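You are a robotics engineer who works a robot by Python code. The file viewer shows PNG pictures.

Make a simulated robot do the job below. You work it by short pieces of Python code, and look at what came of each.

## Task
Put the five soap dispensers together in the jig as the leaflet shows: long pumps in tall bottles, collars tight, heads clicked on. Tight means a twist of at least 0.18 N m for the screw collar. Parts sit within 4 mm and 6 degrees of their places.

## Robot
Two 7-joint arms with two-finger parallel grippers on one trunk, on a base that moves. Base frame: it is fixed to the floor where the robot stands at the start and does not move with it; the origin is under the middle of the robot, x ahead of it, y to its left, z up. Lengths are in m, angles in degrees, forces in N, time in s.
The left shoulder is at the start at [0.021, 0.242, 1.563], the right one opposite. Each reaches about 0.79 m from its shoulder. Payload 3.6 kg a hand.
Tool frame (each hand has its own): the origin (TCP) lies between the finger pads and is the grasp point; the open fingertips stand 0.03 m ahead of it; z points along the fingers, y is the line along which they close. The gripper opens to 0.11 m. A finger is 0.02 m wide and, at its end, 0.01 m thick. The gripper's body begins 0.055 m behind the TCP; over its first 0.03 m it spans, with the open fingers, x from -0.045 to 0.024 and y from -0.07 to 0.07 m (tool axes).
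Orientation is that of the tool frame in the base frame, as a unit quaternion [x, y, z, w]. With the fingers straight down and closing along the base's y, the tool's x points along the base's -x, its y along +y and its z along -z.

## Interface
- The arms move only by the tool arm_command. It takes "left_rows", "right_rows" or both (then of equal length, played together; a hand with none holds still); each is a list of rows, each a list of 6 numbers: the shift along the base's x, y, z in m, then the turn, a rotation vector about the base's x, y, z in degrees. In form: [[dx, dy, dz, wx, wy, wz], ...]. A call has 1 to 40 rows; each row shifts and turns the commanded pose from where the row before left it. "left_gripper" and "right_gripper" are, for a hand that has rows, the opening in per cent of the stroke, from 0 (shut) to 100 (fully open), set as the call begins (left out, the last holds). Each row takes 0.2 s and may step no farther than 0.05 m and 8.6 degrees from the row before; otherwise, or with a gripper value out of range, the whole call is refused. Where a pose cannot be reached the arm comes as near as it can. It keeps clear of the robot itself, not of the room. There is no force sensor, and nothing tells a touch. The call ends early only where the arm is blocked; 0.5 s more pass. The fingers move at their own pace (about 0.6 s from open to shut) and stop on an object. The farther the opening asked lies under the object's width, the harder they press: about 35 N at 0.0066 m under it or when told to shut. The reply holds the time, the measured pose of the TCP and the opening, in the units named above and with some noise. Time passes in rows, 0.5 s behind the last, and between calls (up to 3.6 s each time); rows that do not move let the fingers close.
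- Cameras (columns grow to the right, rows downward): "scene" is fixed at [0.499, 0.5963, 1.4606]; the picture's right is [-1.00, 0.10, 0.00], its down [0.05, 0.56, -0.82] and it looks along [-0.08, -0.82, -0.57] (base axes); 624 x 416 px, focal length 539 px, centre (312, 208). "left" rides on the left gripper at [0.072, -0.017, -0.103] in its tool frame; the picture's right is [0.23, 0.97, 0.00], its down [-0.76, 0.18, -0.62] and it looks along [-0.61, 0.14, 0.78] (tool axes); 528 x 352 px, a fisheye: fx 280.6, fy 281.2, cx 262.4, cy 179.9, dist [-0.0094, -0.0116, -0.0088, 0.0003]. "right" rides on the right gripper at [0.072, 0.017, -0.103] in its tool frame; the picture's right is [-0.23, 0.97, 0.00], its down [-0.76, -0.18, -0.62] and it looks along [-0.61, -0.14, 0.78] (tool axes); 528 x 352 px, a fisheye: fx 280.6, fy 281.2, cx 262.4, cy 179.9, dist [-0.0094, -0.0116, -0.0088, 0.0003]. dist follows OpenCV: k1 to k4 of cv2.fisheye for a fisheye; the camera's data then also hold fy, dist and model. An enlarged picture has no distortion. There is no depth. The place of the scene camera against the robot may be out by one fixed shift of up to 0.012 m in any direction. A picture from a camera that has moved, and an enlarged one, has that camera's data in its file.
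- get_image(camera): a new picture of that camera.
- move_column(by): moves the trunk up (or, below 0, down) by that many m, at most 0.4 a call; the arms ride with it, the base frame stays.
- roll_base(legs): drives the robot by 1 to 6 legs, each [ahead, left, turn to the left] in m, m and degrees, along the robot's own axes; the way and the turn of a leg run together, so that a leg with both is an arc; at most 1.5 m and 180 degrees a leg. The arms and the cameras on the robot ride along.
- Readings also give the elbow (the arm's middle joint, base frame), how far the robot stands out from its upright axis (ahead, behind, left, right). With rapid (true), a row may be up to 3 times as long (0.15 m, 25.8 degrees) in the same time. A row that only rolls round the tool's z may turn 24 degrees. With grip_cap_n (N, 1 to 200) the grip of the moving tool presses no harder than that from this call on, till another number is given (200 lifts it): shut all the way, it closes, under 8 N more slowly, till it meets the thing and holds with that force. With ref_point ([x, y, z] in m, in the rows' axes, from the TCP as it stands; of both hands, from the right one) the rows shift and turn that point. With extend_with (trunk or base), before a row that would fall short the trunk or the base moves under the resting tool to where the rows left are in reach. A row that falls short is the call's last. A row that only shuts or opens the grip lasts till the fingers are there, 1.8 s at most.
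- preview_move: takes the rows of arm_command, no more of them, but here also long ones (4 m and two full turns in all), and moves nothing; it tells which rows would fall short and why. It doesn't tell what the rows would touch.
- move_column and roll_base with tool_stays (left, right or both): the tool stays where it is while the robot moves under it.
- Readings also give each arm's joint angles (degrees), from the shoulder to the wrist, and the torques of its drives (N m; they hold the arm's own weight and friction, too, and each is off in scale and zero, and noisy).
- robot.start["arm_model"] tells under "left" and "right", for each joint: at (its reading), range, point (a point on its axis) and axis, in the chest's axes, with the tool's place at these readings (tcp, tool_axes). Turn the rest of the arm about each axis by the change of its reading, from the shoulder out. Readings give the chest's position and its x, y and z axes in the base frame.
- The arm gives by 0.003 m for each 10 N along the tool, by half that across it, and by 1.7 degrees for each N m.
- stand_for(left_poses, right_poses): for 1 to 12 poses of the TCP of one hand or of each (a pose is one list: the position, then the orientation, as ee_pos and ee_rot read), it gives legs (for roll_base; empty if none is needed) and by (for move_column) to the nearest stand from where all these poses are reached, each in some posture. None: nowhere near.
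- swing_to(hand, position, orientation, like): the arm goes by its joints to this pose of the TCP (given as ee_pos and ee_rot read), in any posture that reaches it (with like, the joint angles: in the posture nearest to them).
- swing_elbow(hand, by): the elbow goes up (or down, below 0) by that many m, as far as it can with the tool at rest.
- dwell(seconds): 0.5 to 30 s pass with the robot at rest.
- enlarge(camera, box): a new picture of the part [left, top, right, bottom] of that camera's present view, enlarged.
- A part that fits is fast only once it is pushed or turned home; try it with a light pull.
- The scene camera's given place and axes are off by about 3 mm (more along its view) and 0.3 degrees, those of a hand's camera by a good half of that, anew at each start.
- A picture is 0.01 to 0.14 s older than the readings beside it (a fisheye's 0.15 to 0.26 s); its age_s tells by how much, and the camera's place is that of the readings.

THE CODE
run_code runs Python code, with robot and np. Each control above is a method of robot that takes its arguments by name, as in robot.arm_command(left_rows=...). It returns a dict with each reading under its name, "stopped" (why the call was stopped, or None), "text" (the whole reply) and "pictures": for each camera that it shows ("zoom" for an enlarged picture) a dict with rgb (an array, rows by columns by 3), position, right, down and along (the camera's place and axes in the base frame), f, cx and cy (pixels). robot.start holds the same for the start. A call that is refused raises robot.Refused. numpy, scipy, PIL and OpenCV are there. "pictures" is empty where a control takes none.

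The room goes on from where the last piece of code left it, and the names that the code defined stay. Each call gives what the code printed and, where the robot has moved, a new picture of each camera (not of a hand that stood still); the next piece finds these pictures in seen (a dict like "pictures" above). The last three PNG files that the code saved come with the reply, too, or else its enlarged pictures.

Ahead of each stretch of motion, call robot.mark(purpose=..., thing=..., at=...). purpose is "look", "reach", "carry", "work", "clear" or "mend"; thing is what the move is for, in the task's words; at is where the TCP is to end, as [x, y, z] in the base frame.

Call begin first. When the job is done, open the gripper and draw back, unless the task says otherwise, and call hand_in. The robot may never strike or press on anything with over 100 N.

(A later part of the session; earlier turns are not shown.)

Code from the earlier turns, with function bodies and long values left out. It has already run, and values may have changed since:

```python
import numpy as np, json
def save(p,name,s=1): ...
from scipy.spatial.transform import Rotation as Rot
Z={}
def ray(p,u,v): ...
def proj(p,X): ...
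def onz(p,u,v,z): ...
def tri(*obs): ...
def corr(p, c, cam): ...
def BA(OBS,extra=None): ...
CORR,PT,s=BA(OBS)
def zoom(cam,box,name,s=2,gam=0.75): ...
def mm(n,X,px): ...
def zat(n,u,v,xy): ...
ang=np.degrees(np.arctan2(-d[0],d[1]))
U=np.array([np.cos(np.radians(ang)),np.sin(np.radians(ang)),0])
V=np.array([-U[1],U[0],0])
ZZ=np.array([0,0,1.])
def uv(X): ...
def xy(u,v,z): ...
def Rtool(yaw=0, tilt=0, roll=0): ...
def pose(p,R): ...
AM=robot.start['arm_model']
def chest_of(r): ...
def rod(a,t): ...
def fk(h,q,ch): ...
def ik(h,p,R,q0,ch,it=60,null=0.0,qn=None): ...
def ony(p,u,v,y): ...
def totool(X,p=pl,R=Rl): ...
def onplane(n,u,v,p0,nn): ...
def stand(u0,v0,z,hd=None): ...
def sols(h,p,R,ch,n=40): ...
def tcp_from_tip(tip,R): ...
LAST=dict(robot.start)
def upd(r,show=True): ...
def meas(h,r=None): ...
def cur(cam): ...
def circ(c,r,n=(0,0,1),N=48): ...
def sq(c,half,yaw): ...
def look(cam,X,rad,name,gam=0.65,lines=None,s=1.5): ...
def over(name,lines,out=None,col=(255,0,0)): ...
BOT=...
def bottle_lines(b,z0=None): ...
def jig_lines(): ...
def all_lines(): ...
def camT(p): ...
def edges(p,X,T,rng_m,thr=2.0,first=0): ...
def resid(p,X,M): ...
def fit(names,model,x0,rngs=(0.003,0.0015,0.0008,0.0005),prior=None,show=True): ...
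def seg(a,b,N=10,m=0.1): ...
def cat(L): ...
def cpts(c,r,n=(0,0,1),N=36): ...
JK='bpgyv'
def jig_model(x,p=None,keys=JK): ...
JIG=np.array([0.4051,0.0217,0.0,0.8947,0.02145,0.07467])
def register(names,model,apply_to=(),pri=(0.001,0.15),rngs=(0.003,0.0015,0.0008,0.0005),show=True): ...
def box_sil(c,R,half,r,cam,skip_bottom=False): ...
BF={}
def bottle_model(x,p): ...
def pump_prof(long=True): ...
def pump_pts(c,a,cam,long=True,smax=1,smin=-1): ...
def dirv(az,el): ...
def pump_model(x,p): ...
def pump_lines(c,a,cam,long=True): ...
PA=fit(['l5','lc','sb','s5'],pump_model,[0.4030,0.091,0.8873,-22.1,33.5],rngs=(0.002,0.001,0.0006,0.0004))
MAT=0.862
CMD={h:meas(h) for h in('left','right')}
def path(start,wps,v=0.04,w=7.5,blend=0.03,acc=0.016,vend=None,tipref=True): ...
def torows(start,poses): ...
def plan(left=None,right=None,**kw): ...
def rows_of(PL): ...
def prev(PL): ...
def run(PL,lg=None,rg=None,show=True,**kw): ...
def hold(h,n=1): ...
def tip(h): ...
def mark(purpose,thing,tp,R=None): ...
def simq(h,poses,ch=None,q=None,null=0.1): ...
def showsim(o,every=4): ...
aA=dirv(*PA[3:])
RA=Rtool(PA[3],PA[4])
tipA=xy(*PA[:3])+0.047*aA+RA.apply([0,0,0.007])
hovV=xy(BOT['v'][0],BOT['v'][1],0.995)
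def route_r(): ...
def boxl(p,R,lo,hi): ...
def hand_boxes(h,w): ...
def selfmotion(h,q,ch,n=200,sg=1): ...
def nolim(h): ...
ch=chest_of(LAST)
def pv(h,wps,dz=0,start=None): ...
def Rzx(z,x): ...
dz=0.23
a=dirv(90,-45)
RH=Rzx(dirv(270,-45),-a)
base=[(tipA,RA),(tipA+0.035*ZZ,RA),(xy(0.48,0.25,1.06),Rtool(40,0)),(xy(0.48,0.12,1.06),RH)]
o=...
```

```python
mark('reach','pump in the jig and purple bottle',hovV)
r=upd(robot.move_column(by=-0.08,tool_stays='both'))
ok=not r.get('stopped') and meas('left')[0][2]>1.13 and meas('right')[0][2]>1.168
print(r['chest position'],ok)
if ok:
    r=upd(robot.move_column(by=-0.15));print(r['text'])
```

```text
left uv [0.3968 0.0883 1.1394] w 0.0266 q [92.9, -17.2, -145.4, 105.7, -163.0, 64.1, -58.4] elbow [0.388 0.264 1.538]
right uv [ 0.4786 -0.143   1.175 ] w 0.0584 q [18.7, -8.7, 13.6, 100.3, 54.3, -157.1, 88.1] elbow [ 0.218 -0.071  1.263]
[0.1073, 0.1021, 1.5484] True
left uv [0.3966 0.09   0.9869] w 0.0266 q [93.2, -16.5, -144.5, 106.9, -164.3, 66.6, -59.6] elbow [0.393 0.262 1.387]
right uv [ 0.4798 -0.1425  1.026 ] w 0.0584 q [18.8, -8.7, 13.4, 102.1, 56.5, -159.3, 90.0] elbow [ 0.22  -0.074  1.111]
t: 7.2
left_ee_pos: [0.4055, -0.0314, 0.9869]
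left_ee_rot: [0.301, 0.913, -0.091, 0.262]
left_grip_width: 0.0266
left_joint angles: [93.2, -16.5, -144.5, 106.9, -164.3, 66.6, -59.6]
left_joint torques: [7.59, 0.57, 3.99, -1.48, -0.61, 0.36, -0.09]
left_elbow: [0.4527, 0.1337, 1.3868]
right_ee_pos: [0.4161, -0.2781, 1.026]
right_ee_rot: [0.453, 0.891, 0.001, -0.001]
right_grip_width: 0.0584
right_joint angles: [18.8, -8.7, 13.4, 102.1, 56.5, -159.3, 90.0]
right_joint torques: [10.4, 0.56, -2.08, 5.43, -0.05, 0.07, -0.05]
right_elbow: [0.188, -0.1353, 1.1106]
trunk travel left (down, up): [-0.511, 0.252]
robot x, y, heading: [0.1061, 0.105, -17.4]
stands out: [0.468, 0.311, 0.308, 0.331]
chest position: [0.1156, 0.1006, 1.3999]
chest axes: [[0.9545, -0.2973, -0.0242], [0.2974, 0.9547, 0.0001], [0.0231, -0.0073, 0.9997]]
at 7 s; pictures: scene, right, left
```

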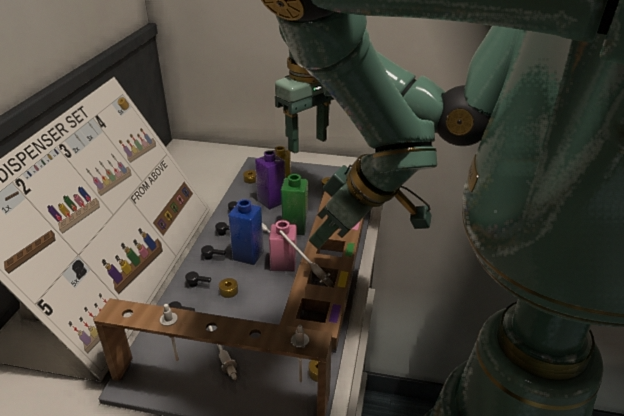

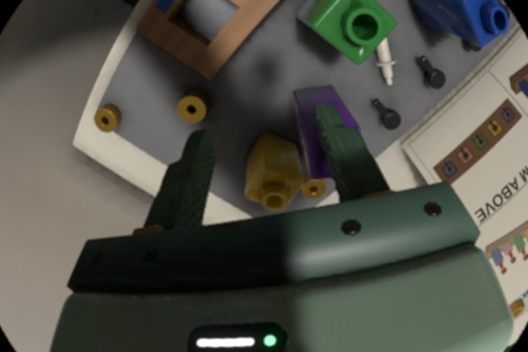

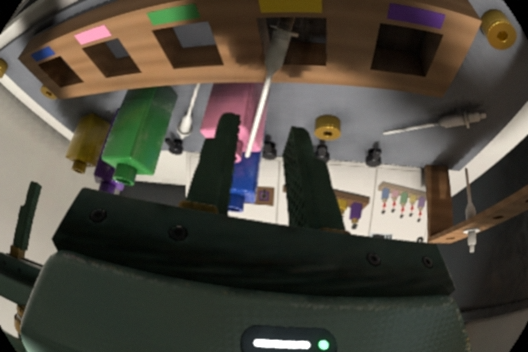

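```python
for h in CMD: CMD[h]=meas(h)
zoom('scene',[200,130,380,300],'s6');Z['s6']['gam']=0.7;over('s6',all_lines())
zoom('right',[230,60,470,230],'r6');Z['r6']['gam']=0.6;over('r6',all_lines())
```

```text
at 7 s; pictures: s6.png, r6.png
```

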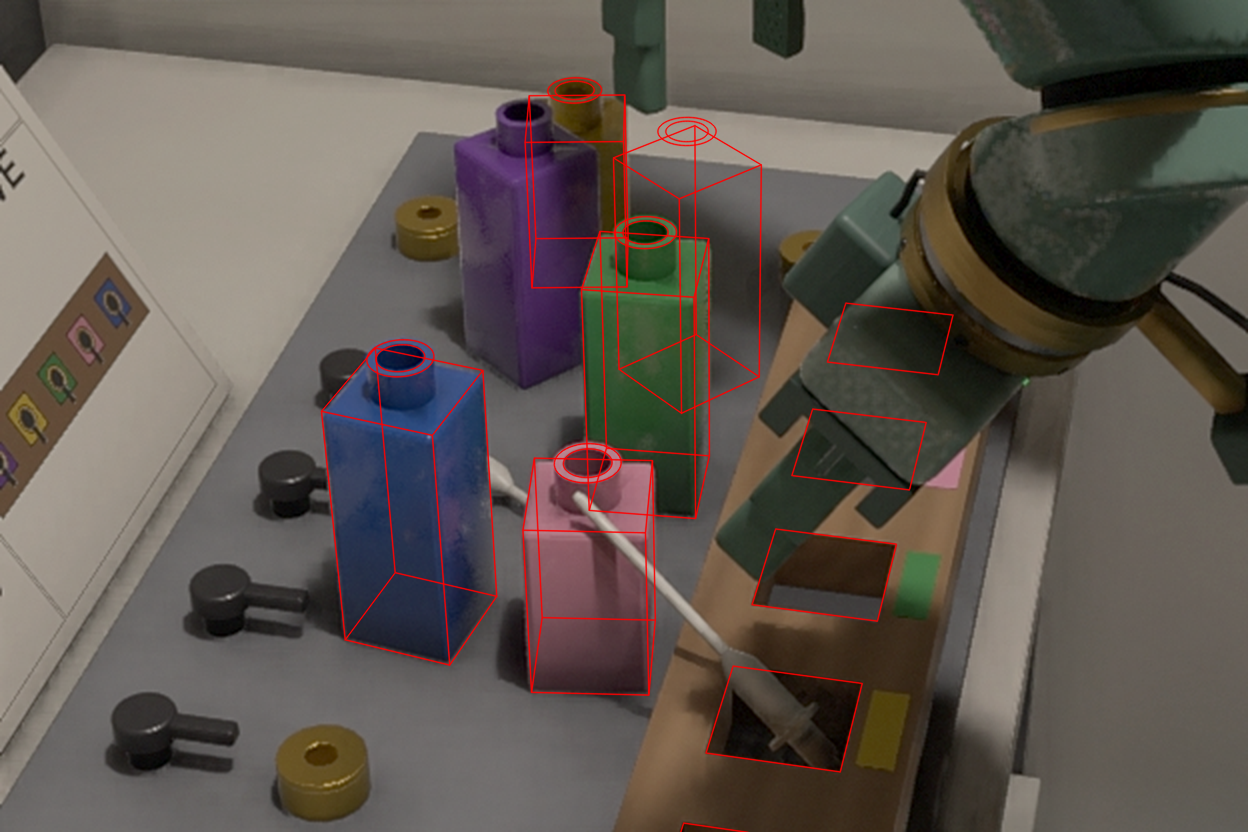

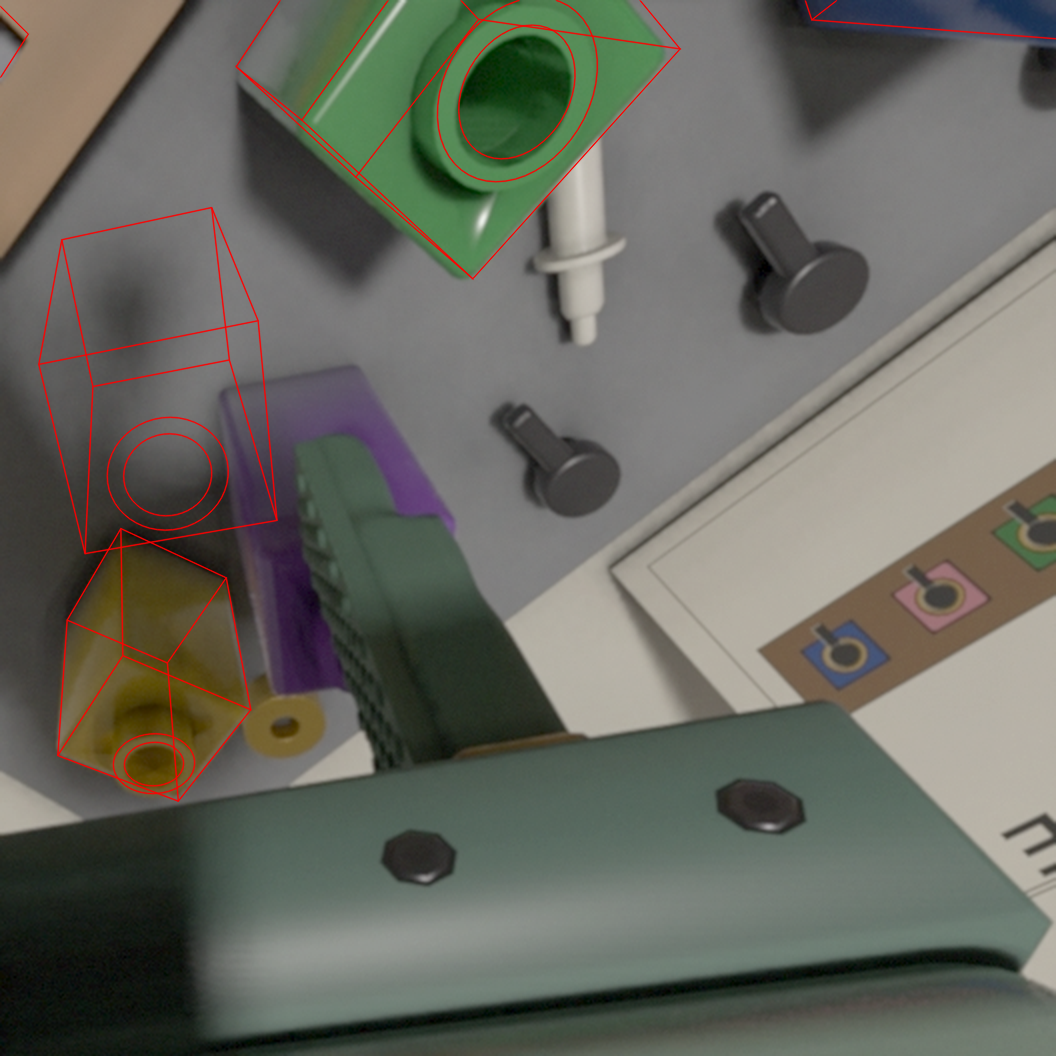

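```python
X=uv(onz('s6',524,112,0.9724));print(X)
look('scene',xy(X[0],X[1],0.92),0.06,'sv1')
x0=[X[0],X[1],51,0.862,0.958,0.9724,0.0206]
BF['v']=fit(['sv1','r6'],bottle_model,x0,rngs=(0.002,0.0012,0.0007,0.0005),prior=[0.005,0.005,10,0.0003,0.0003,0.0002,0.0001])
BOT['v']=[*BF['v'][:3],0.1104];over('sv1',all_lines())
print(pv('left',[(tipA-RA.apply([0,0,0.04]),RA),(tipA,RA)]))
for t_ in (25,15,5):
    R=Rtool(PA[3],t_);print(t_,pv('left',[(tipA-R.apply([0,0,0.04]),R),(tipA,R)]))
look('left',xy(*PA[:3])+0.04*aA,0.06,'lA',lines=pump_lines(xy(*PA[:3]),aA,cur('left')['position'])+jig_lines())
```

```text
[ 0.5511 -0.1373  0.9724]
fit ['sv1', 'r6'] [ 0.5512 -0.1378 54.6514  0.8596  0.9579  0.9718  0.0205] n 221 inl 0.68 med 0.14mm
left hand would fall short: row 1 (row 1: joint 3, 5 at its end (1 is at the shoulder); short by 0.017 m and 3.0 degrees; another posture of the arm reaches the last pose; with extend_with the robot looks for a place from which the rows are in reach)
25 every row is in reach
15 every row is in reach
5 every row is in reach
at 7 s; pictures: scene, sv1.png, lA.png
```

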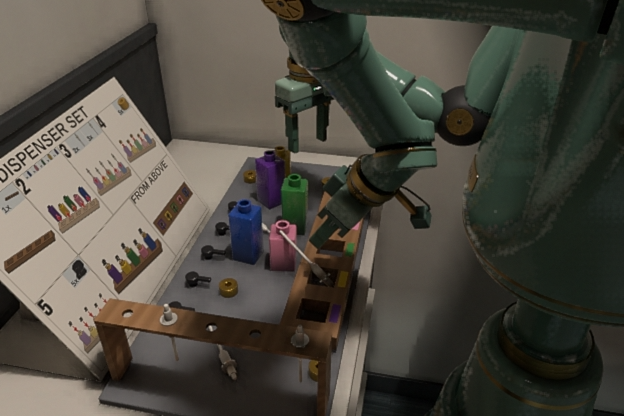

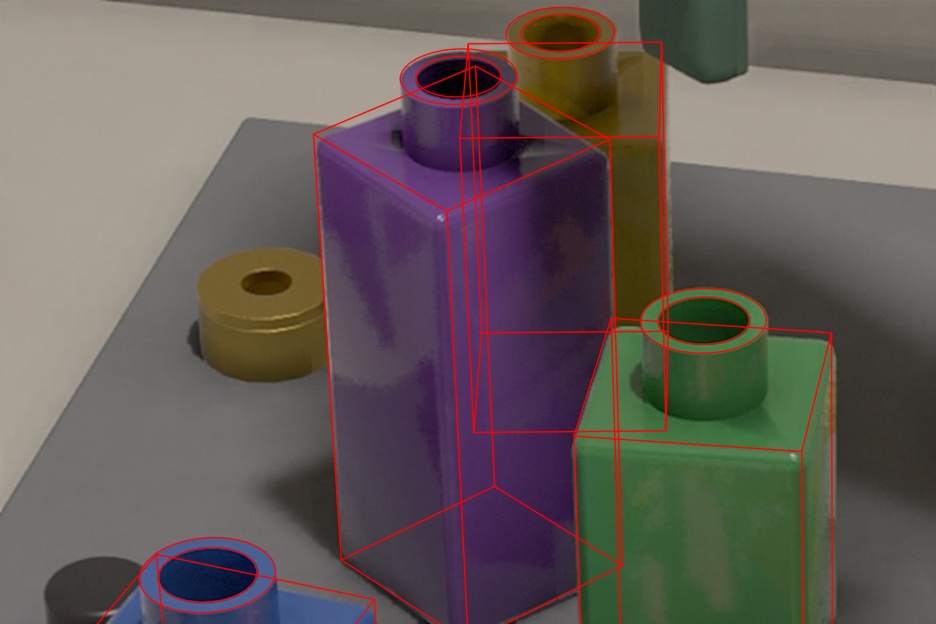

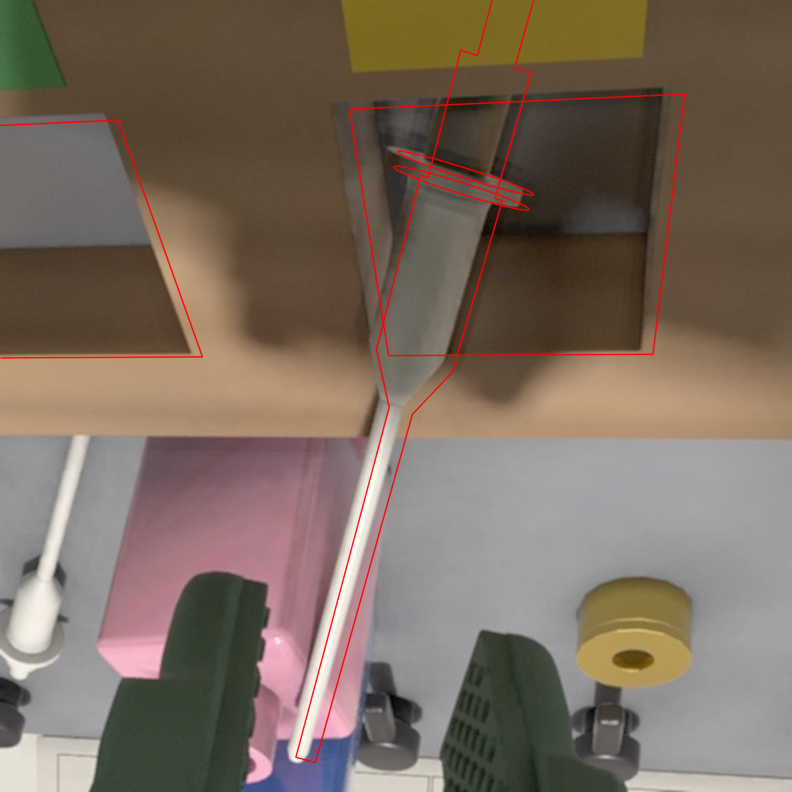

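```python
for h in('left','right'):
    p,R=meas(h);look(h,p+R.apply([0,0,0.012]),0.04 if h=='left' else 0.055,'f'+h,gam=0.45,s=2)
MG={}
def given_mount(h,items):
    T=[];Q=[]
    for (p,R),pic in items:
        c,M=camT(pic);T.append(R.inv().apply(c-p));Q.append(R.inv()*Rot.from_matrix(M))
    return np.mean(T,0),Rot.concatenate(Q).mean(),np.std(T,0)
IT={'left':[(meas('left',robot.start),robot.start['pictures']['left']),(Z['la']['tool']['left'],Z['la_raw']),(meas('left'),Z['fleft_raw'])],
    'right':[(meas('right',robot.start),robot.start['pictures']['right']),(Z['ra']['tool']['right'],Z['ra_raw']),(meas('right'),Z['fright_raw'])]}
for h in IT: MG[h]=given_mount(h,IT[h]);print(h,MG[h][0],MG[h][2])
def tool_from_cam(h,raw):
    c,M=camT(raw);R=Rot.from_matrix(M)*MG[h][1].inv();return c-R.apply(MG[h][0]),R
def finger_lines(p,R,w):
    return [p+R.apply(np.array([[0.01,s*w/2,-0.03],[0.01,s*w/2,0.03],[-0.01,s*w/2,0.03],[-0.01,s*w/2,-0.03]])) for s in(-1,1)]
for h in IT: over('f'+h,finger_lines(*tool_from_cam(h,Z['f'+h+'_raw']),LAST[h+'_grip_width']))
```

```text
left [ 0.0727 -0.0168 -0.1039] [0.0004 0.0014 0.001 ]
right [ 0.0717  0.0166 -0.1009] [0.0007 0.0011 0.0005]
at 7 s; pictures: fleft.png, fright.png
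```

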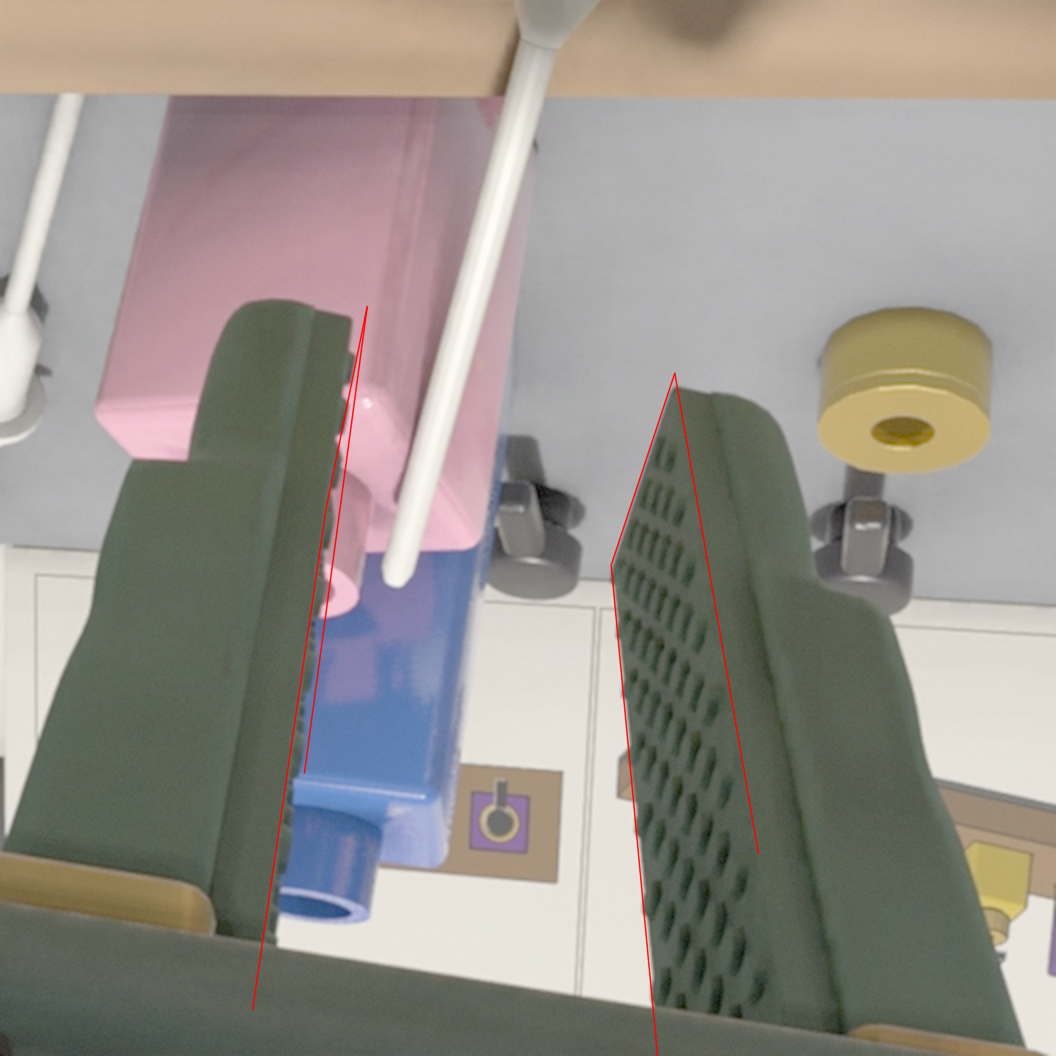

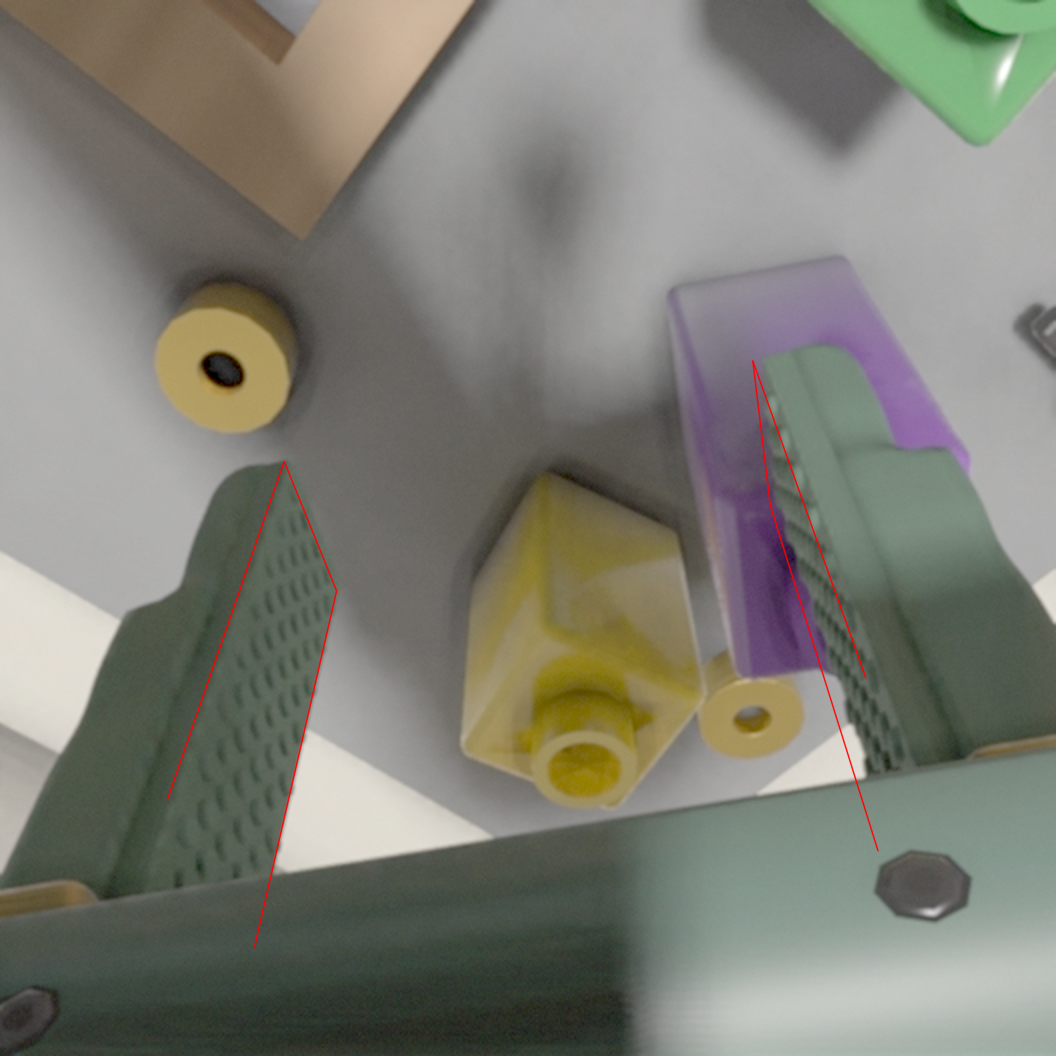

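```python
print([uv(onz('sb',*q,0.8947)) for q in [(583,242),(627,247),(607,337),(562,332)]])
def rect(c,hu,hv,yw=0):
    R=Rot.from_euler('z',ang+yw,degrees=True);return np.array(c)+R.apply(np.array([[hu,hv,0],[hu,-hv,0],[-hu,-hv,0],[-hu,hv,0],[hu,hv,0]]))
def label_model(x,p=None):
    du,hu,hv,dz=x;L=[]
    for i in range(5):
        S_=rect(xy(JIG[0]+du,JIG[1]+(i-2)*JIG[5],JIG[3]+dz),hu,hv);L+=[seg(S_[j],S_[j+1],10 if j%2==0 else 5) for j in range(4)]
    return cat(L)
LAB=fit(['la','lb','lc','sa','sb'],label_model,[-0.032,0.0065,0.0185,0.0003],rngs=(0.002,0.001,0.0005))
def outer_model(x,p=None):
    S_=rect(xy(JIG[0],JIG[1],JIG[3]),*x);return cat([seg(S_[j],S_[j+1],40 if j%2==0 else 10,0.03) for j in range(4)])
OUT=fit(['la','lb','lc','sa','sb'],outer_model,[0.0415,0.194],rngs=(0.002,0.001,0.0005))
EMPTY='bpgyv'
def land(p):
    L=[label_model(LAB),outer_model(OUT)]
    if EMPTY: L.append(jig_model(JIG,None,EMPTY))
    return cat(L)
POC={k:np.array([JIG[0],JIG[1]+(i-2)*JIG[5],JIG[3]]) for i,k in enumerate(JK)}
MT={}
for h,dy in(('left',0.0005),('right',-0.0006)):
    M=MG[h][1];MT[h]=(MG[h][0]+M.apply(CORR[h][:3])+[0,dy,0],M*Rot.from_rotvec(CORR[h][3:]))
def tool_seen(h,n):
    c,M=camT(Z[n]);R=Rot.from_matrix(M)*MT[h][1].inv();return c-R.apply(MT[h][0]),R
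def cmp(h,T,txt='seen-CMD'):
    t=T[0]+T[1].apply([0,0,0.03]);d=t-tip(h);print(txt,h,'tip mm',np.round(uv(d)*1000,2),'deg',np.round(uv((T[1]*CMD[h][1].inv()).as_rotvec(degrees=True)),2));return d
look('left',xy(0.395,0.02,0.895),0.05,'la2');look('left',xy(0.395,0.17,0.895),0.05,'lc2')
register(['lA','la2','lc2'],land,pri=(0.0015,0.2))
T=tool_seen('left','lA');cmp('left',T)
x=fit(['lA','sb'],pump_model,PA,rngs=(0.001,0.0006,0.0004))
over('lA',pump_lines(xy(*x[:3]),dirv(*x[3:]),Z['lA']['position'])+jig_lines())
```

```text
[array([0.3792, 0.0782, 0.8947]), array([0.3673, 0.0778, 0.8947]), array([0.3673, 0.1137, 0.8947]), array([0.379 , 0.1142, 0.8947])]
fit ['la', 'lb', 'lc', 'sa', 'sb'] [-0.0318  0.006   0.018   0.0004] n 330 inl 1.00 med 0.06mm
fit ['la', 'lb', 'lc', 'sa', 'sb'] [0.0416 0.1939] n 213 inl 0.99 med 0.06mm
reg ['lA', 'la2', 'lc2'] [1.54 0.36 0.73] [0.048 0.065 0.075] n 326 med 0.07
seen-CMD left tip mm [-0.05 -0.85  0.77] deg [ 0.05  0.11 -0.03]
fit ['lA', 'sb'] [  0.404    0.0881   0.8849 -21.1815  35.0101] n 274 inl 0.79 med 0.08mm
at 7 s; pictures: la2.png, lc2.png, lA.png
```

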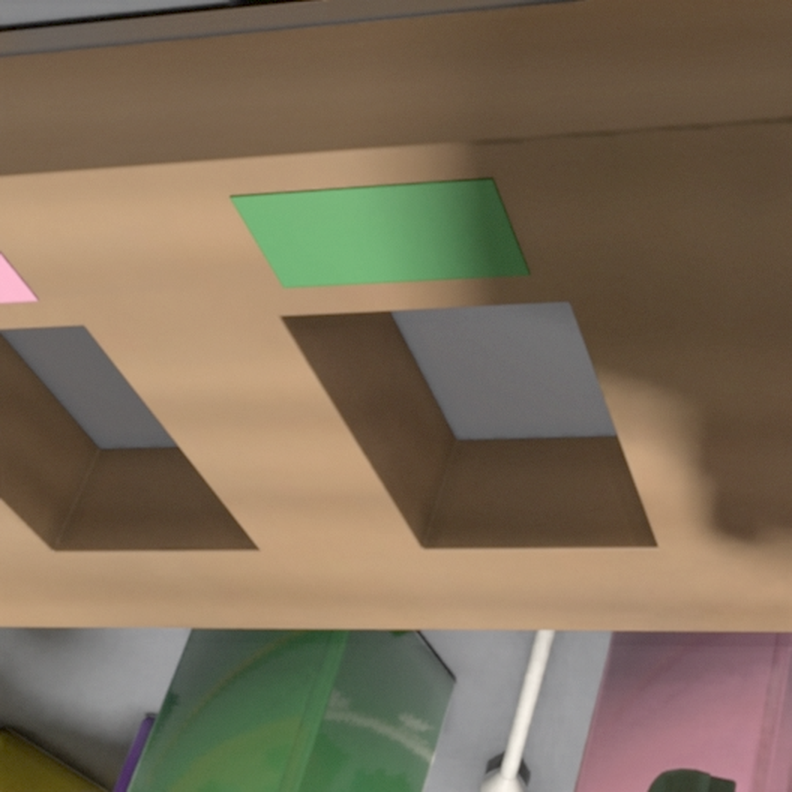

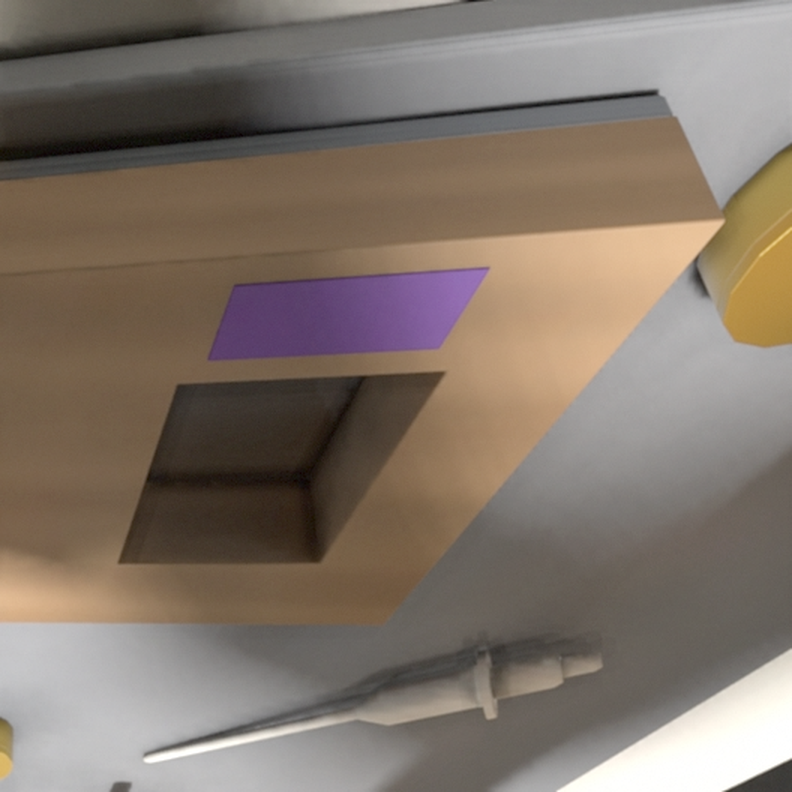

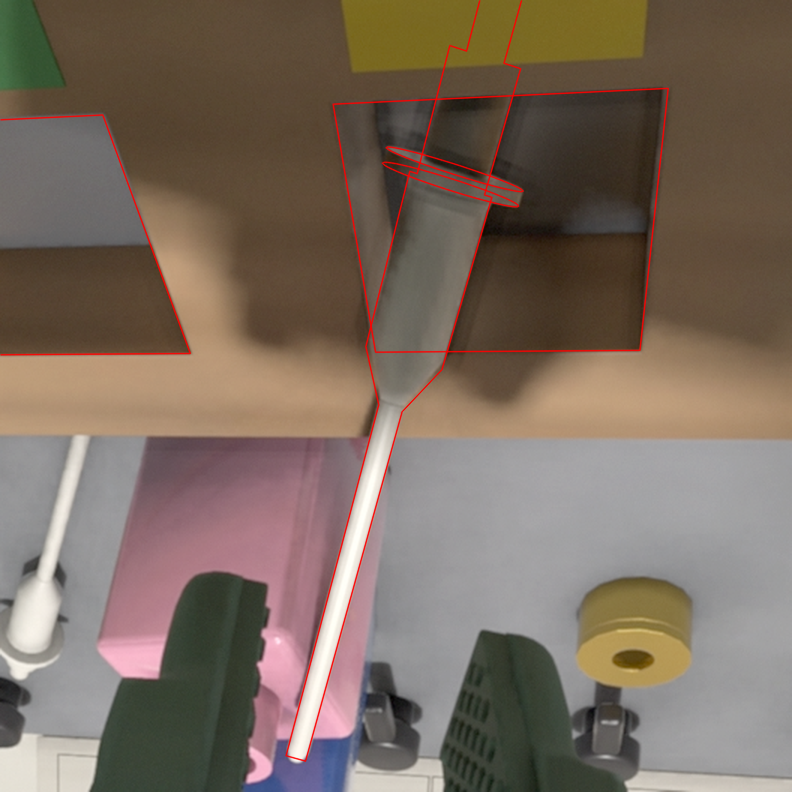

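```python
PA=x;aA=dirv(*PA[3:]);CMD['left']=T
print('floor',uv(zat('la2',456,438,xy(JIG[0]+JIG[4],JIG[1]-JIG[4],0))),uv(zat('la2',100,448,xy(JIG[0]+JIG[4],JIG[1]-JIG[5]-JIG[4],0))))
# simple clearance model (jig axes)
COL={k:uv(PT[k])[:2] for k in('c1','c2','c3','c4','c5')}
HEAD={'h1':[0.6134,-0.0884],'h2':[0.6134,-0.019],'h3':[0.6134,0.051],'h4':[0.6134,0.1209],'h5':[0.6134,0.1895]}
BZ={k:MAT for k in BOT};TOP={}
RACKP={'R1':(0.5585,0.3003),'R2':(0.3954,0.3003)}
def sd_box(P,c,half,yw=0):
    Q=np.abs(Rot.from_euler('z',-yw,degrees=True).apply(P-np.array(c)))-np.array(half);return np.linalg.norm(np.maximum(Q,0),axis=1)+np.minimum(Q.max(1),0)
def sd_cyl(P,c,r,z0,z1):
    Q=np.c_[np.hypot(P[:,0]-c[0],P[:,1]-c[1])-r,np.abs(P[:,2]-(z0+z1)/2)-(z1-z0)/2];return np.linalg.norm(np.maximum(Q,0),axis=1)+np.minimum(Q.max(1),0)
def obstacles():
    O={'mat':lambda P:sd_box(P,(0.605,0.017,0.46),(0.268,0.397,0.402)),'wall':lambda P:P[:,1]+0.38,'jig':lambda P:sd_box(P,(JIG[0],JIG[1],0.878),(0.0416,0.194,0.0167)),
       'beam':lambda P:sd_box(P,(0.504,0.2998,0.9715),(0.1435,0.0205,0.003)),'leg1':lambda P:sd_box(P,(0.365,0.2998,0.918),(0.0045,0.0205,0.056)),'leg2':lambda P:sd_box(P,(0.644,0.2998,0.918),(0.0045,0.0205,0.056)),
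       'leaflet':lambda P:np.maximum(np.maximum((0.668-P[:,0])*0.848+(P[:,2]-0.855)*0.53,np.abs(P[:,1]-0.1)-0.22),P[:,2]-1.11)}
    for k,b in BOT.items():
        z0=BZ[k];O['B'+k]=lambda P,b=b,z0=z0,k=k:np.minimum(sd_box(P,(b[0],b[1],z0+(b[3]-0.014)/2),(0.0206,0.0206,(b[3]-0.014)/2),b[2]),sd_cyl(P,b,TOP.get(k,(0.011,0))[0],z0,z0+b[3]+TOP.get(k,(0,0))[1]))
    for k,c in COL.items(): O[k]=lambda P,c=c:sd_cyl(P,c,0.015,MAT,0.878)
    for k,c in HEAD.items(): O[k]=lambda P,c=c:np.minimum(sd_cyl(P,c,0.011,MAT,0.88),sd_box(P,(c[0]-0.018,c[1],0.875),(0.013,0.0035,0.0035)))
    for k,c in RACKP.items(): O[k]=lambda P,c=c:np.minimum(sd_cyl(P,c,0.0065,0.94,0.999),sd_cyl(P,c,0.002,0.90,0.99))
    return O
def box_pts(lo,hi,ds=0.005):
    g=[np.linspace(lo[i],hi[i],max(2,int(np.ceil((hi[i]-lo[i])/ds))+1)) for i in range(3)];G=np.stack(np.meshgrid(*g,indexing='ij'),-1).reshape(-1,3)
    return G[((np.abs(G-lo)<1e-9)|(np.abs(G-hi)<1e-9)).any(1)]
def hand_pts(h,w):
    sg=-1 if h=='left' else 1;D={}
    D['fing']=np.vstack([box_pts(np.array(a),np.array(b)) for s in(1,-1) for a,b in [((-0.01,min(s*w/2,s*(w/2+0.0105)),0.002),(0.01,max(s*w/2,s*(w/2+0.0105)),0.03)),((-0.011,min(s*w/2,s*(w/2+0.016)),-0.055),(0.011,max(s*w/2,s*(w/2+0.016)),0.003))]])
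    D['body']=np.vstack([box_pts(np.array((-0.024,-0.056,-0.102)),np.array((0.024,0.056,-0.055))),box_pts(np.array((-0.045,-0.025,-0.10)),np.array((-0.024,0.025,-0.057)))])
    D['wrist']=np.vstack([circ((0,0,z),r,N=24) for z,r in[(-0.103,0.036),(-0.115,0.036),(-0.13,0.036),(-0.145,0.04),(-0.16,0.058),(-0.175,0.06),(-0.19,0.06)]])
    D['cam']=np.vstack([box_pts(np.array((0.062,sg*0.017-0.015,-0.127)),np.array((0.094,sg*0.017+0.015,-0.094))),box_pts(np.array((0.03,sg*0.012-0.008,-0.14)),np.array((0.08,sg*0.012+0.008,-0.112)))])
    return D
UV=np.array([U,V,ZZ])
def clear(h,poses,w,held=None,skip=(),lim=0.015,sub=3):
    D=hand_pts(h,w/1000)
    if held is not None: D['held']=held
    O={k:f for k,f in obstacles().items() if k not in skip};best={};prev_=CMD[h] if len(poses)>1 else poses[0]
    for i,(p,R) in enumerate(poses):
        for t in np.arange(1,sub+1)/sub:
            pp=prev_[0]+t*(p-prev_[0]);RR=Rot.from_rotvec(t*(R*prev_[1].inv()).as_rotvec())*prev_[1]
            for part,X in D.items():
                P=(pp+RR.apply(X))@UV.T
                for k,f in O.items():
                    d=f(P).min()
                    if d<best.get((part,k),(lim,))[0]: best[(part,k)]=(d,i)
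        prev_=(p,R)
    print('clear',h,{a+'-'+b:(round(d*1000,1),i) for (a,b),(d,i) in best.items()});return best
RA=Rtool(PA[3],20);tipA=xy(*PA[:3])+0.047*aA+RA.apply([0,0,0.009])
b=BOT['v'];RV=Rtool(b[2]-90);tipV=xy(b[0],b[1],0.936)
PL=plan(left=[(tipA-RA.apply([0,0,0.03]),RA),(tipA,RA,0.015)],right=[(tipV+0.055*ZZ,RV),(tipV,RV,0.025)])
ok=prev(PL);clear('left',PL['left'],26);clear('right',PL['right'],58);print(ok)
```

```text
floor [0.4264 0.0001 0.8692] [ 0.4266 -0.0744  0.8693]
preview {'left': 6, 'right': 6} every row is in reach
clear left {'fing-jig': (np.float64(5.2), 5), 'fing-Bp': (np.float64(11.5), 5)}
clear right {'fing-Bv': (np.float64(8.4), 4)}
True
at 7 s; pictures: scene
```

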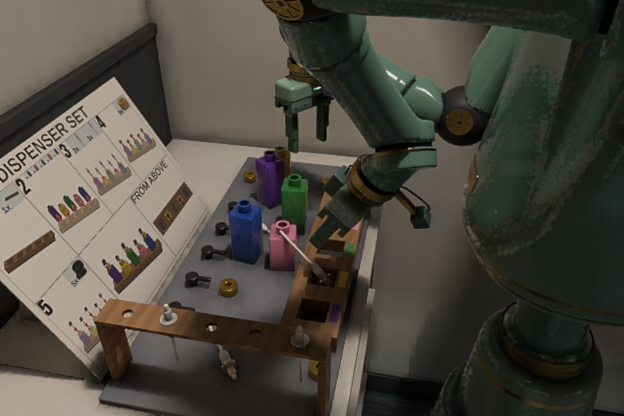

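```python
mark('reach','pump in the jig and purple bottle',tipV)
r=run(PL)
look('left',tipA,0.05,'lA2',lines=pump_lines(xy(*PA[:3]),aA,cur('left')['position'])+jig_lines())
look('right',tipV,0.06,'rV',lines=all_lines())
look('scene',xy(0.49,-0.03,0.93),0.11,'s7',lines=all_lines())
```

```text
left t 9.1 tip [0.4422 0.0735 0.9026] err mm [-0.7  0.3 -0.8] deg [-0.01 -0.11  0.09] w 0.0266 
    q [79.6, -8.4, -135.4, 86.2, -144.8, 55.6, -92.4] tq [9.24, -0.56, 5.14, -0.96, -0.6, 0.15, -0.09] elbow [0.395 0.306 1.315] chest z 1.3953
right t 9.1 tip [ 0.5513 -0.138   0.9339] err mm [ 0.1 -0.3 -2.1] deg [ 0.    0.   -0.06] w 0.0584 
    q [27.4, 4.7, -1.6, 75.0, 49.4, -125.7, 80.0] tq [12.65, 2.12, 0.61, 6.68, 0.02, -0.01, -0.04] elbow [ 0.262 -0.138  1.13 ] chest z 1.3953
at 9 s; pictures: scene, right, left, lA2.png, rV.png, s7.png
```

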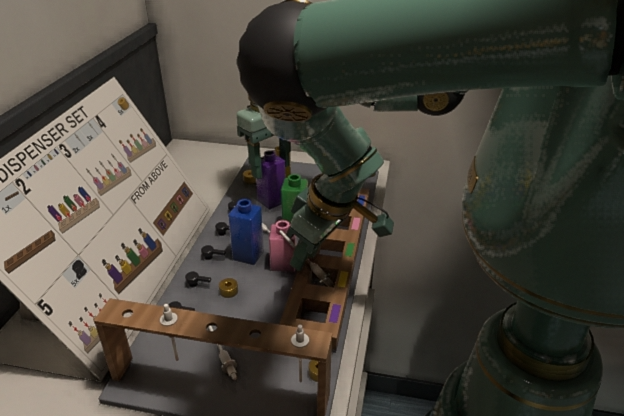

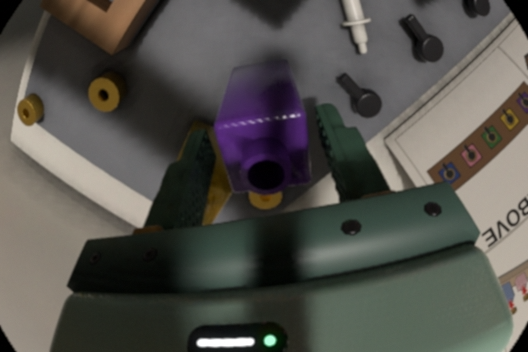

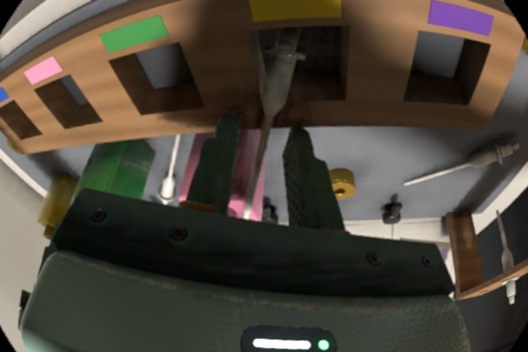

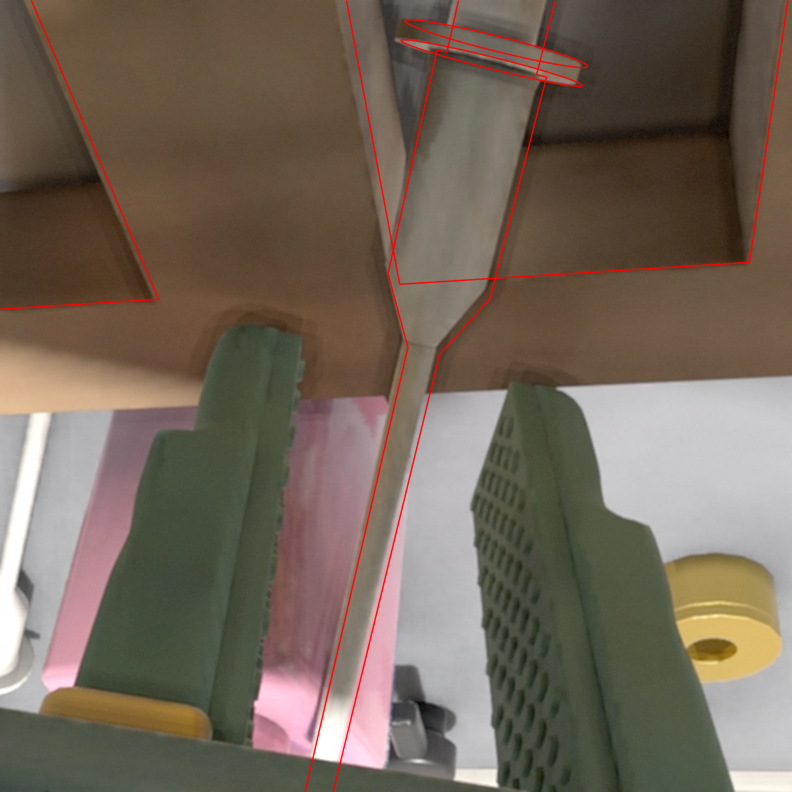

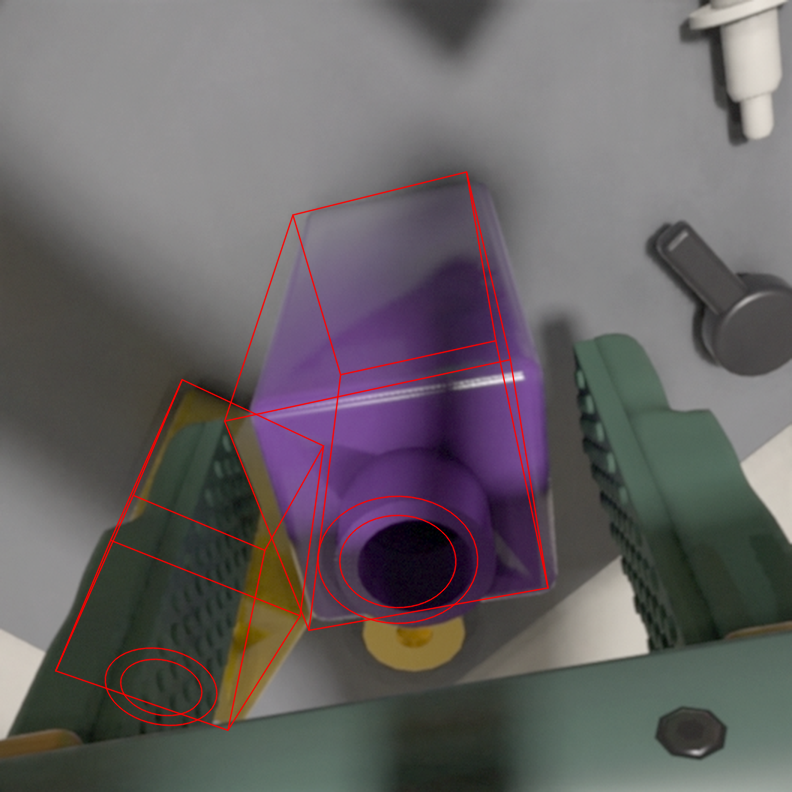

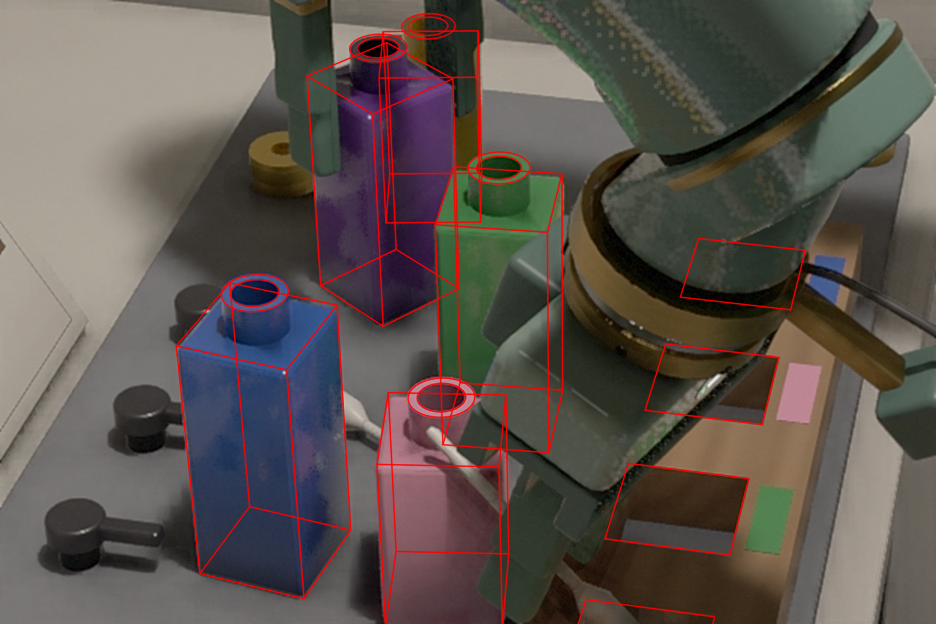

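```python
mark('reach','pump in the jig and purple bottle',tipV)
r=run({**hold('left'),**hold('right')},lg=0,rg=0)
def segdist(p,q,a,b):
    t=np.linspace(0,1,60)[:,None];X=p+t*(q-p);ab=b-a;s=np.clip((X-a)@ab/(ab@ab),0,1)[:,None];return np.linalg.norm(X-a-s*ab,axis=1).min()
SC=Z['s7']['position']
def occl(h,q,T):
    x,Tm,P,A=fk(h,q,chest_of(LAST));caps=[(P[1],P[3],0.06),(P[3],P[5],0.055),(P[5],x-0.06*Tm[:,2],0.06)]
    return [round(min(segdist(SC,t,a,b)-r for a,b,r in caps)*1000) for t in T]
TG=[xy(*POC[k]) for k in JK]+[xy(0.405,-0.127,1.02),xy(0.485,-0.06,0.97),xy(0.55,-0.2,0.93),xy(0.547,0.034,0.97)]
for tp,R in [((0.56,0.27,1.12),Rtool(20,0)),((0.56,0.25,1.15),Rtool(60,-20)),((0.58,0.25,1.16),Rtool(0,0)),((0.30,0.45,0.95),Rtool(20,0)),((0.25,0.45,0.92),Rtool(40,0))]:
    Pp=path(CMD['left'],[(tipA+0.05*ZZ,RA),(xy(0.46,0.14,1.04),Rtool(0,10)),(xy(*tp),R)]);o=simq('left',Pp);print(tp,np.round(o[-1][0]),o[-1][3],o[-1][1],occl('left',o[-1][0],TG))
```

```text
left t 10.2 tip [0.4426 0.0733 0.9022] err mm [-0.2  0.2 -1.2] deg [-0.01 -0.11  0.09] w 0.0031 
    q [79.6, -8.4, -135.4, 86.0, -144.7, 55.5, -92.5] tq [8.7, -1.05, 5.4, -1.21, -0.57, 0.14, -0.07] elbow [0.395 0.306 1.315] chest z 1.3953
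right t 10.2 tip [ 0.5509 -0.1379  0.9338] err mm [-0.3 -0.1 -2.2] deg [-0.13 -0.1  -0.16] w 0.0419 
    q [27.3, 4.6, -1.7, 75.2, 49.2, -125.8, 80.1] tq [12.86, 1.18, 0.89, 5.78, 0.02, -0.09, 0.02] elbow [ 0.262 -0.138  1.13 ] chest z 1.3953
(0.56, 0.27, 1.12) [ 101.   26. -114.   87. -105.   84. -127.] [0.3897 0.4861 1.4299] 1.1682259293331372e-07 [55, 65, 75, 87, 99, 29, 46, 37, 57]
(0.56, 0.25, 1.15) [  94.   30. -101.   78.  -93.   90. -103.] [0.3836 0.5052 1.4   ] 9.291961738626729e-08 [25, 34, 44, 55, 67, -1, 14, 4, 22]
(0.58, 0.25, 1.16) [ 105.   21. -114.   81.  -99.   88. -151.] [0.3949 0.46   1.4536] 3.987362275349016e-07 [82, 92, 103, 116, 129, 54, 75, 66, 89]
(0.3, 0.45, 0.95) [  75.   72. -126.  129. -150.   66. -106.] [0.2092 0.6616 1.3454] 6.561651712836652e-07 [37, 23, 9, -3, -9, 62, 64, 69, 69]
(0.25, 0.45, 0.92) [  61.   74. -122.  130. -163.   65.  -79.] [0.1885 0.6644 1.3246] 1.1176642225939314e-06 [83, 74, 63, 53, 47, 89, 93, 98, 97]
at 10 s; pictures: scene, right, left
```

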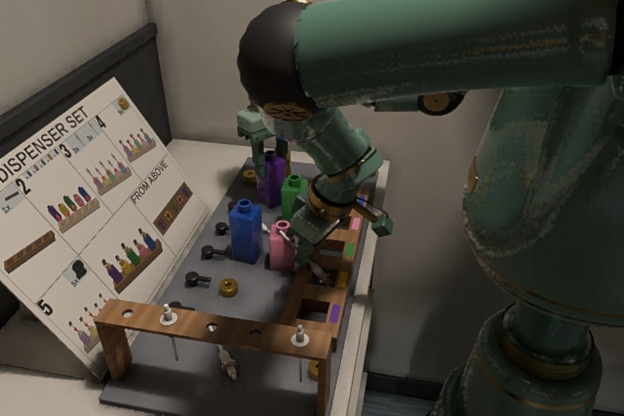

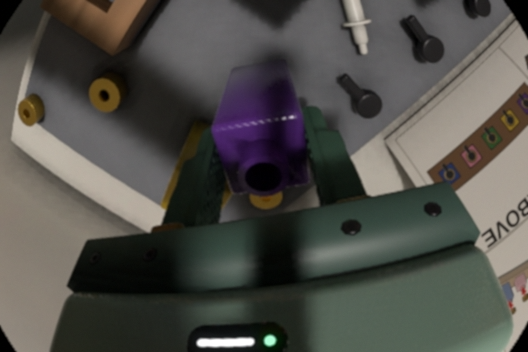

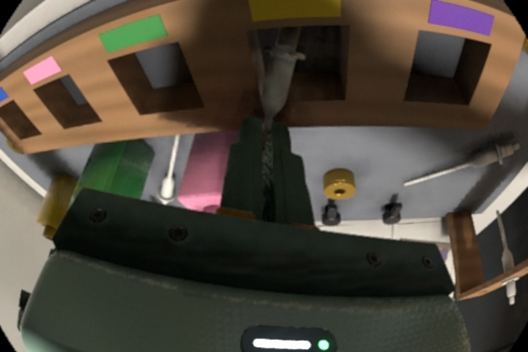

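```python
def shift(h,d): CMD[h]=(CMD[h][0]+np.array(d),CMD[h][1])
shift('right',xy(0,0,-0.0015))
def pump_cloud(c,a,long=True):
    ln=0.102 if long else 0.075
    return np.vstack([circ(c+a*s,r,a,12) for s,r in [(-0.0245,0.003),(-0.016,0.0052),(-0.001,0.0105),(0.012,0.0064),(0.025,0.0064)]+[(s,0.002) for s in np.arange(0.035,ln+0.001,0.0067)]])
p,R=CMD['left'];HA=(R.inv().apply(xy(*PA[:3])-p),R.inv().apply(aA));print(HA)
RW=Rtool(20,0);waitL=xy(0.56,0.27,1.12)
def bottle_cloud(zb,hgt): return box_pts(np.array([-0.0208,-0.0208,zb-hgt]),np.array([0.0208,0.0208,zb]))
zb=CMD['right'][0][2]-MAT;t0=tip('right');print(uv(t0),zb)
R0=Rtool();P=POC['v'];zh=0.8947+0.005+zb-0.03
PL=plan(left=[(tipA+xy(0.003,0.001,0.045),RA,0.02),(xy(0.465,0.13,1.03),Rtool(-5,12)),(waitL,RW)],
        right=[(t0+0.045*ZZ,RV,0.025),(xy(0.415,-0.138,zh+0.008),R0),(xy(P[0],P[1]-0.01,zh+0.008),R0),(xy(P[0],P[1],zh),R0,0.015)])
ok=prev(PL);clear('left',PL['left'],4,pump_cloud(*HA));clear('right',PL['right'],42,bottle_cloud(zb,0.096),skip=('Bv',));print(ok)
```

```text
(array([0.0454, 0.    , 0.0332]), array([-0.9659, -0.    , -0.259 ]))
[ 0.5512 -0.1378  0.9345] 0.10250000000000714
preview {'left': 12, 'right': 17} every row is in reach
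clear left {'fing-jig': (np.float64(8.6), 0), 'fing-Bp': (np.float64(9.1), 1), 'held-mat': (np.float64(9.7), 0), 'held-jig': (np.float64(-16.6), 0), 'held-Bp': (np.float64(3.6), 0)}
clear right {'held-mat': (np.float64(3.4), 0), 'held-jig': (np.float64(5.0), 16)}
True
at 10 s; pictures: scene
```

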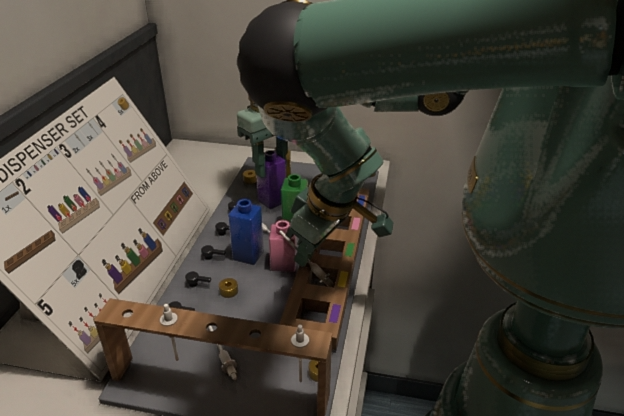

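```python
mark('carry','purple bottle (and the pump out of the yellow pocket)',xy(P[0],P[1],zh))
r=run(PL)
def held_bottle_lines(T,zb,hgt,dx=0,dy=0):
    p,R=T;f=lambda X:p+R.apply(np.array(X)+[dx,dy,0]);s_=np.array([[1,1,0],[1,-1,0],[-1,-1,0],[-1,1,0],[1,1,0]])*0.0206
    L=[f(s_+[0,0,zb]),f(s_+[0,0,zb-hgt+0.014]),f(circ((0,0,zb-hgt),0.0111)),f(circ((0,0,zb-hgt),0.008))]
    return L+[np.array([L[0][i],L[1][i]]) for i in range(4)]
L=jig_lines()+held_bottle_lines(CMD['right'],zb,0.1104)
look('scene',xy(P[0],P[1],0.94),0.075,'s8',lines=L)
look('right',xy(P[0]-0.01,P[1],0.93),0.065,'r8',lines=L)
```

```text
left t 15.0 tip [0.5609 0.2689 1.1189] err mm [ 0.9 -1.3 -1.1] deg [ 0.36  0.   -0.04] w 0.0031 
    q [105.6, 23.7, -122.2, 87.4, -96.3, 77.0, -125.1] tq [12.55, 1.0, 6.5, -3.14, -0.28, 0.14, -0.11] elbow [0.392 0.475 1.455] chest z 1.3969
right t 15.0 tip [0.4048 0.1691 0.972 ] err mm [-0.4 -1.8 -0.2] deg [-0.21 -0.15 -0.04] w 0.0419 
    q [38.5, 1.8, -68.0, 90.7, 81.4, -128.2, 117.5] tq [10.73, -4.17, 4.8, 5.44, -0.03, 0.06, -0.06] elbow [ 0.297 -0.097  1.157] chest z 1.3969
at 15 s; pictures: scene, right, left, s8.png, r8.png
```

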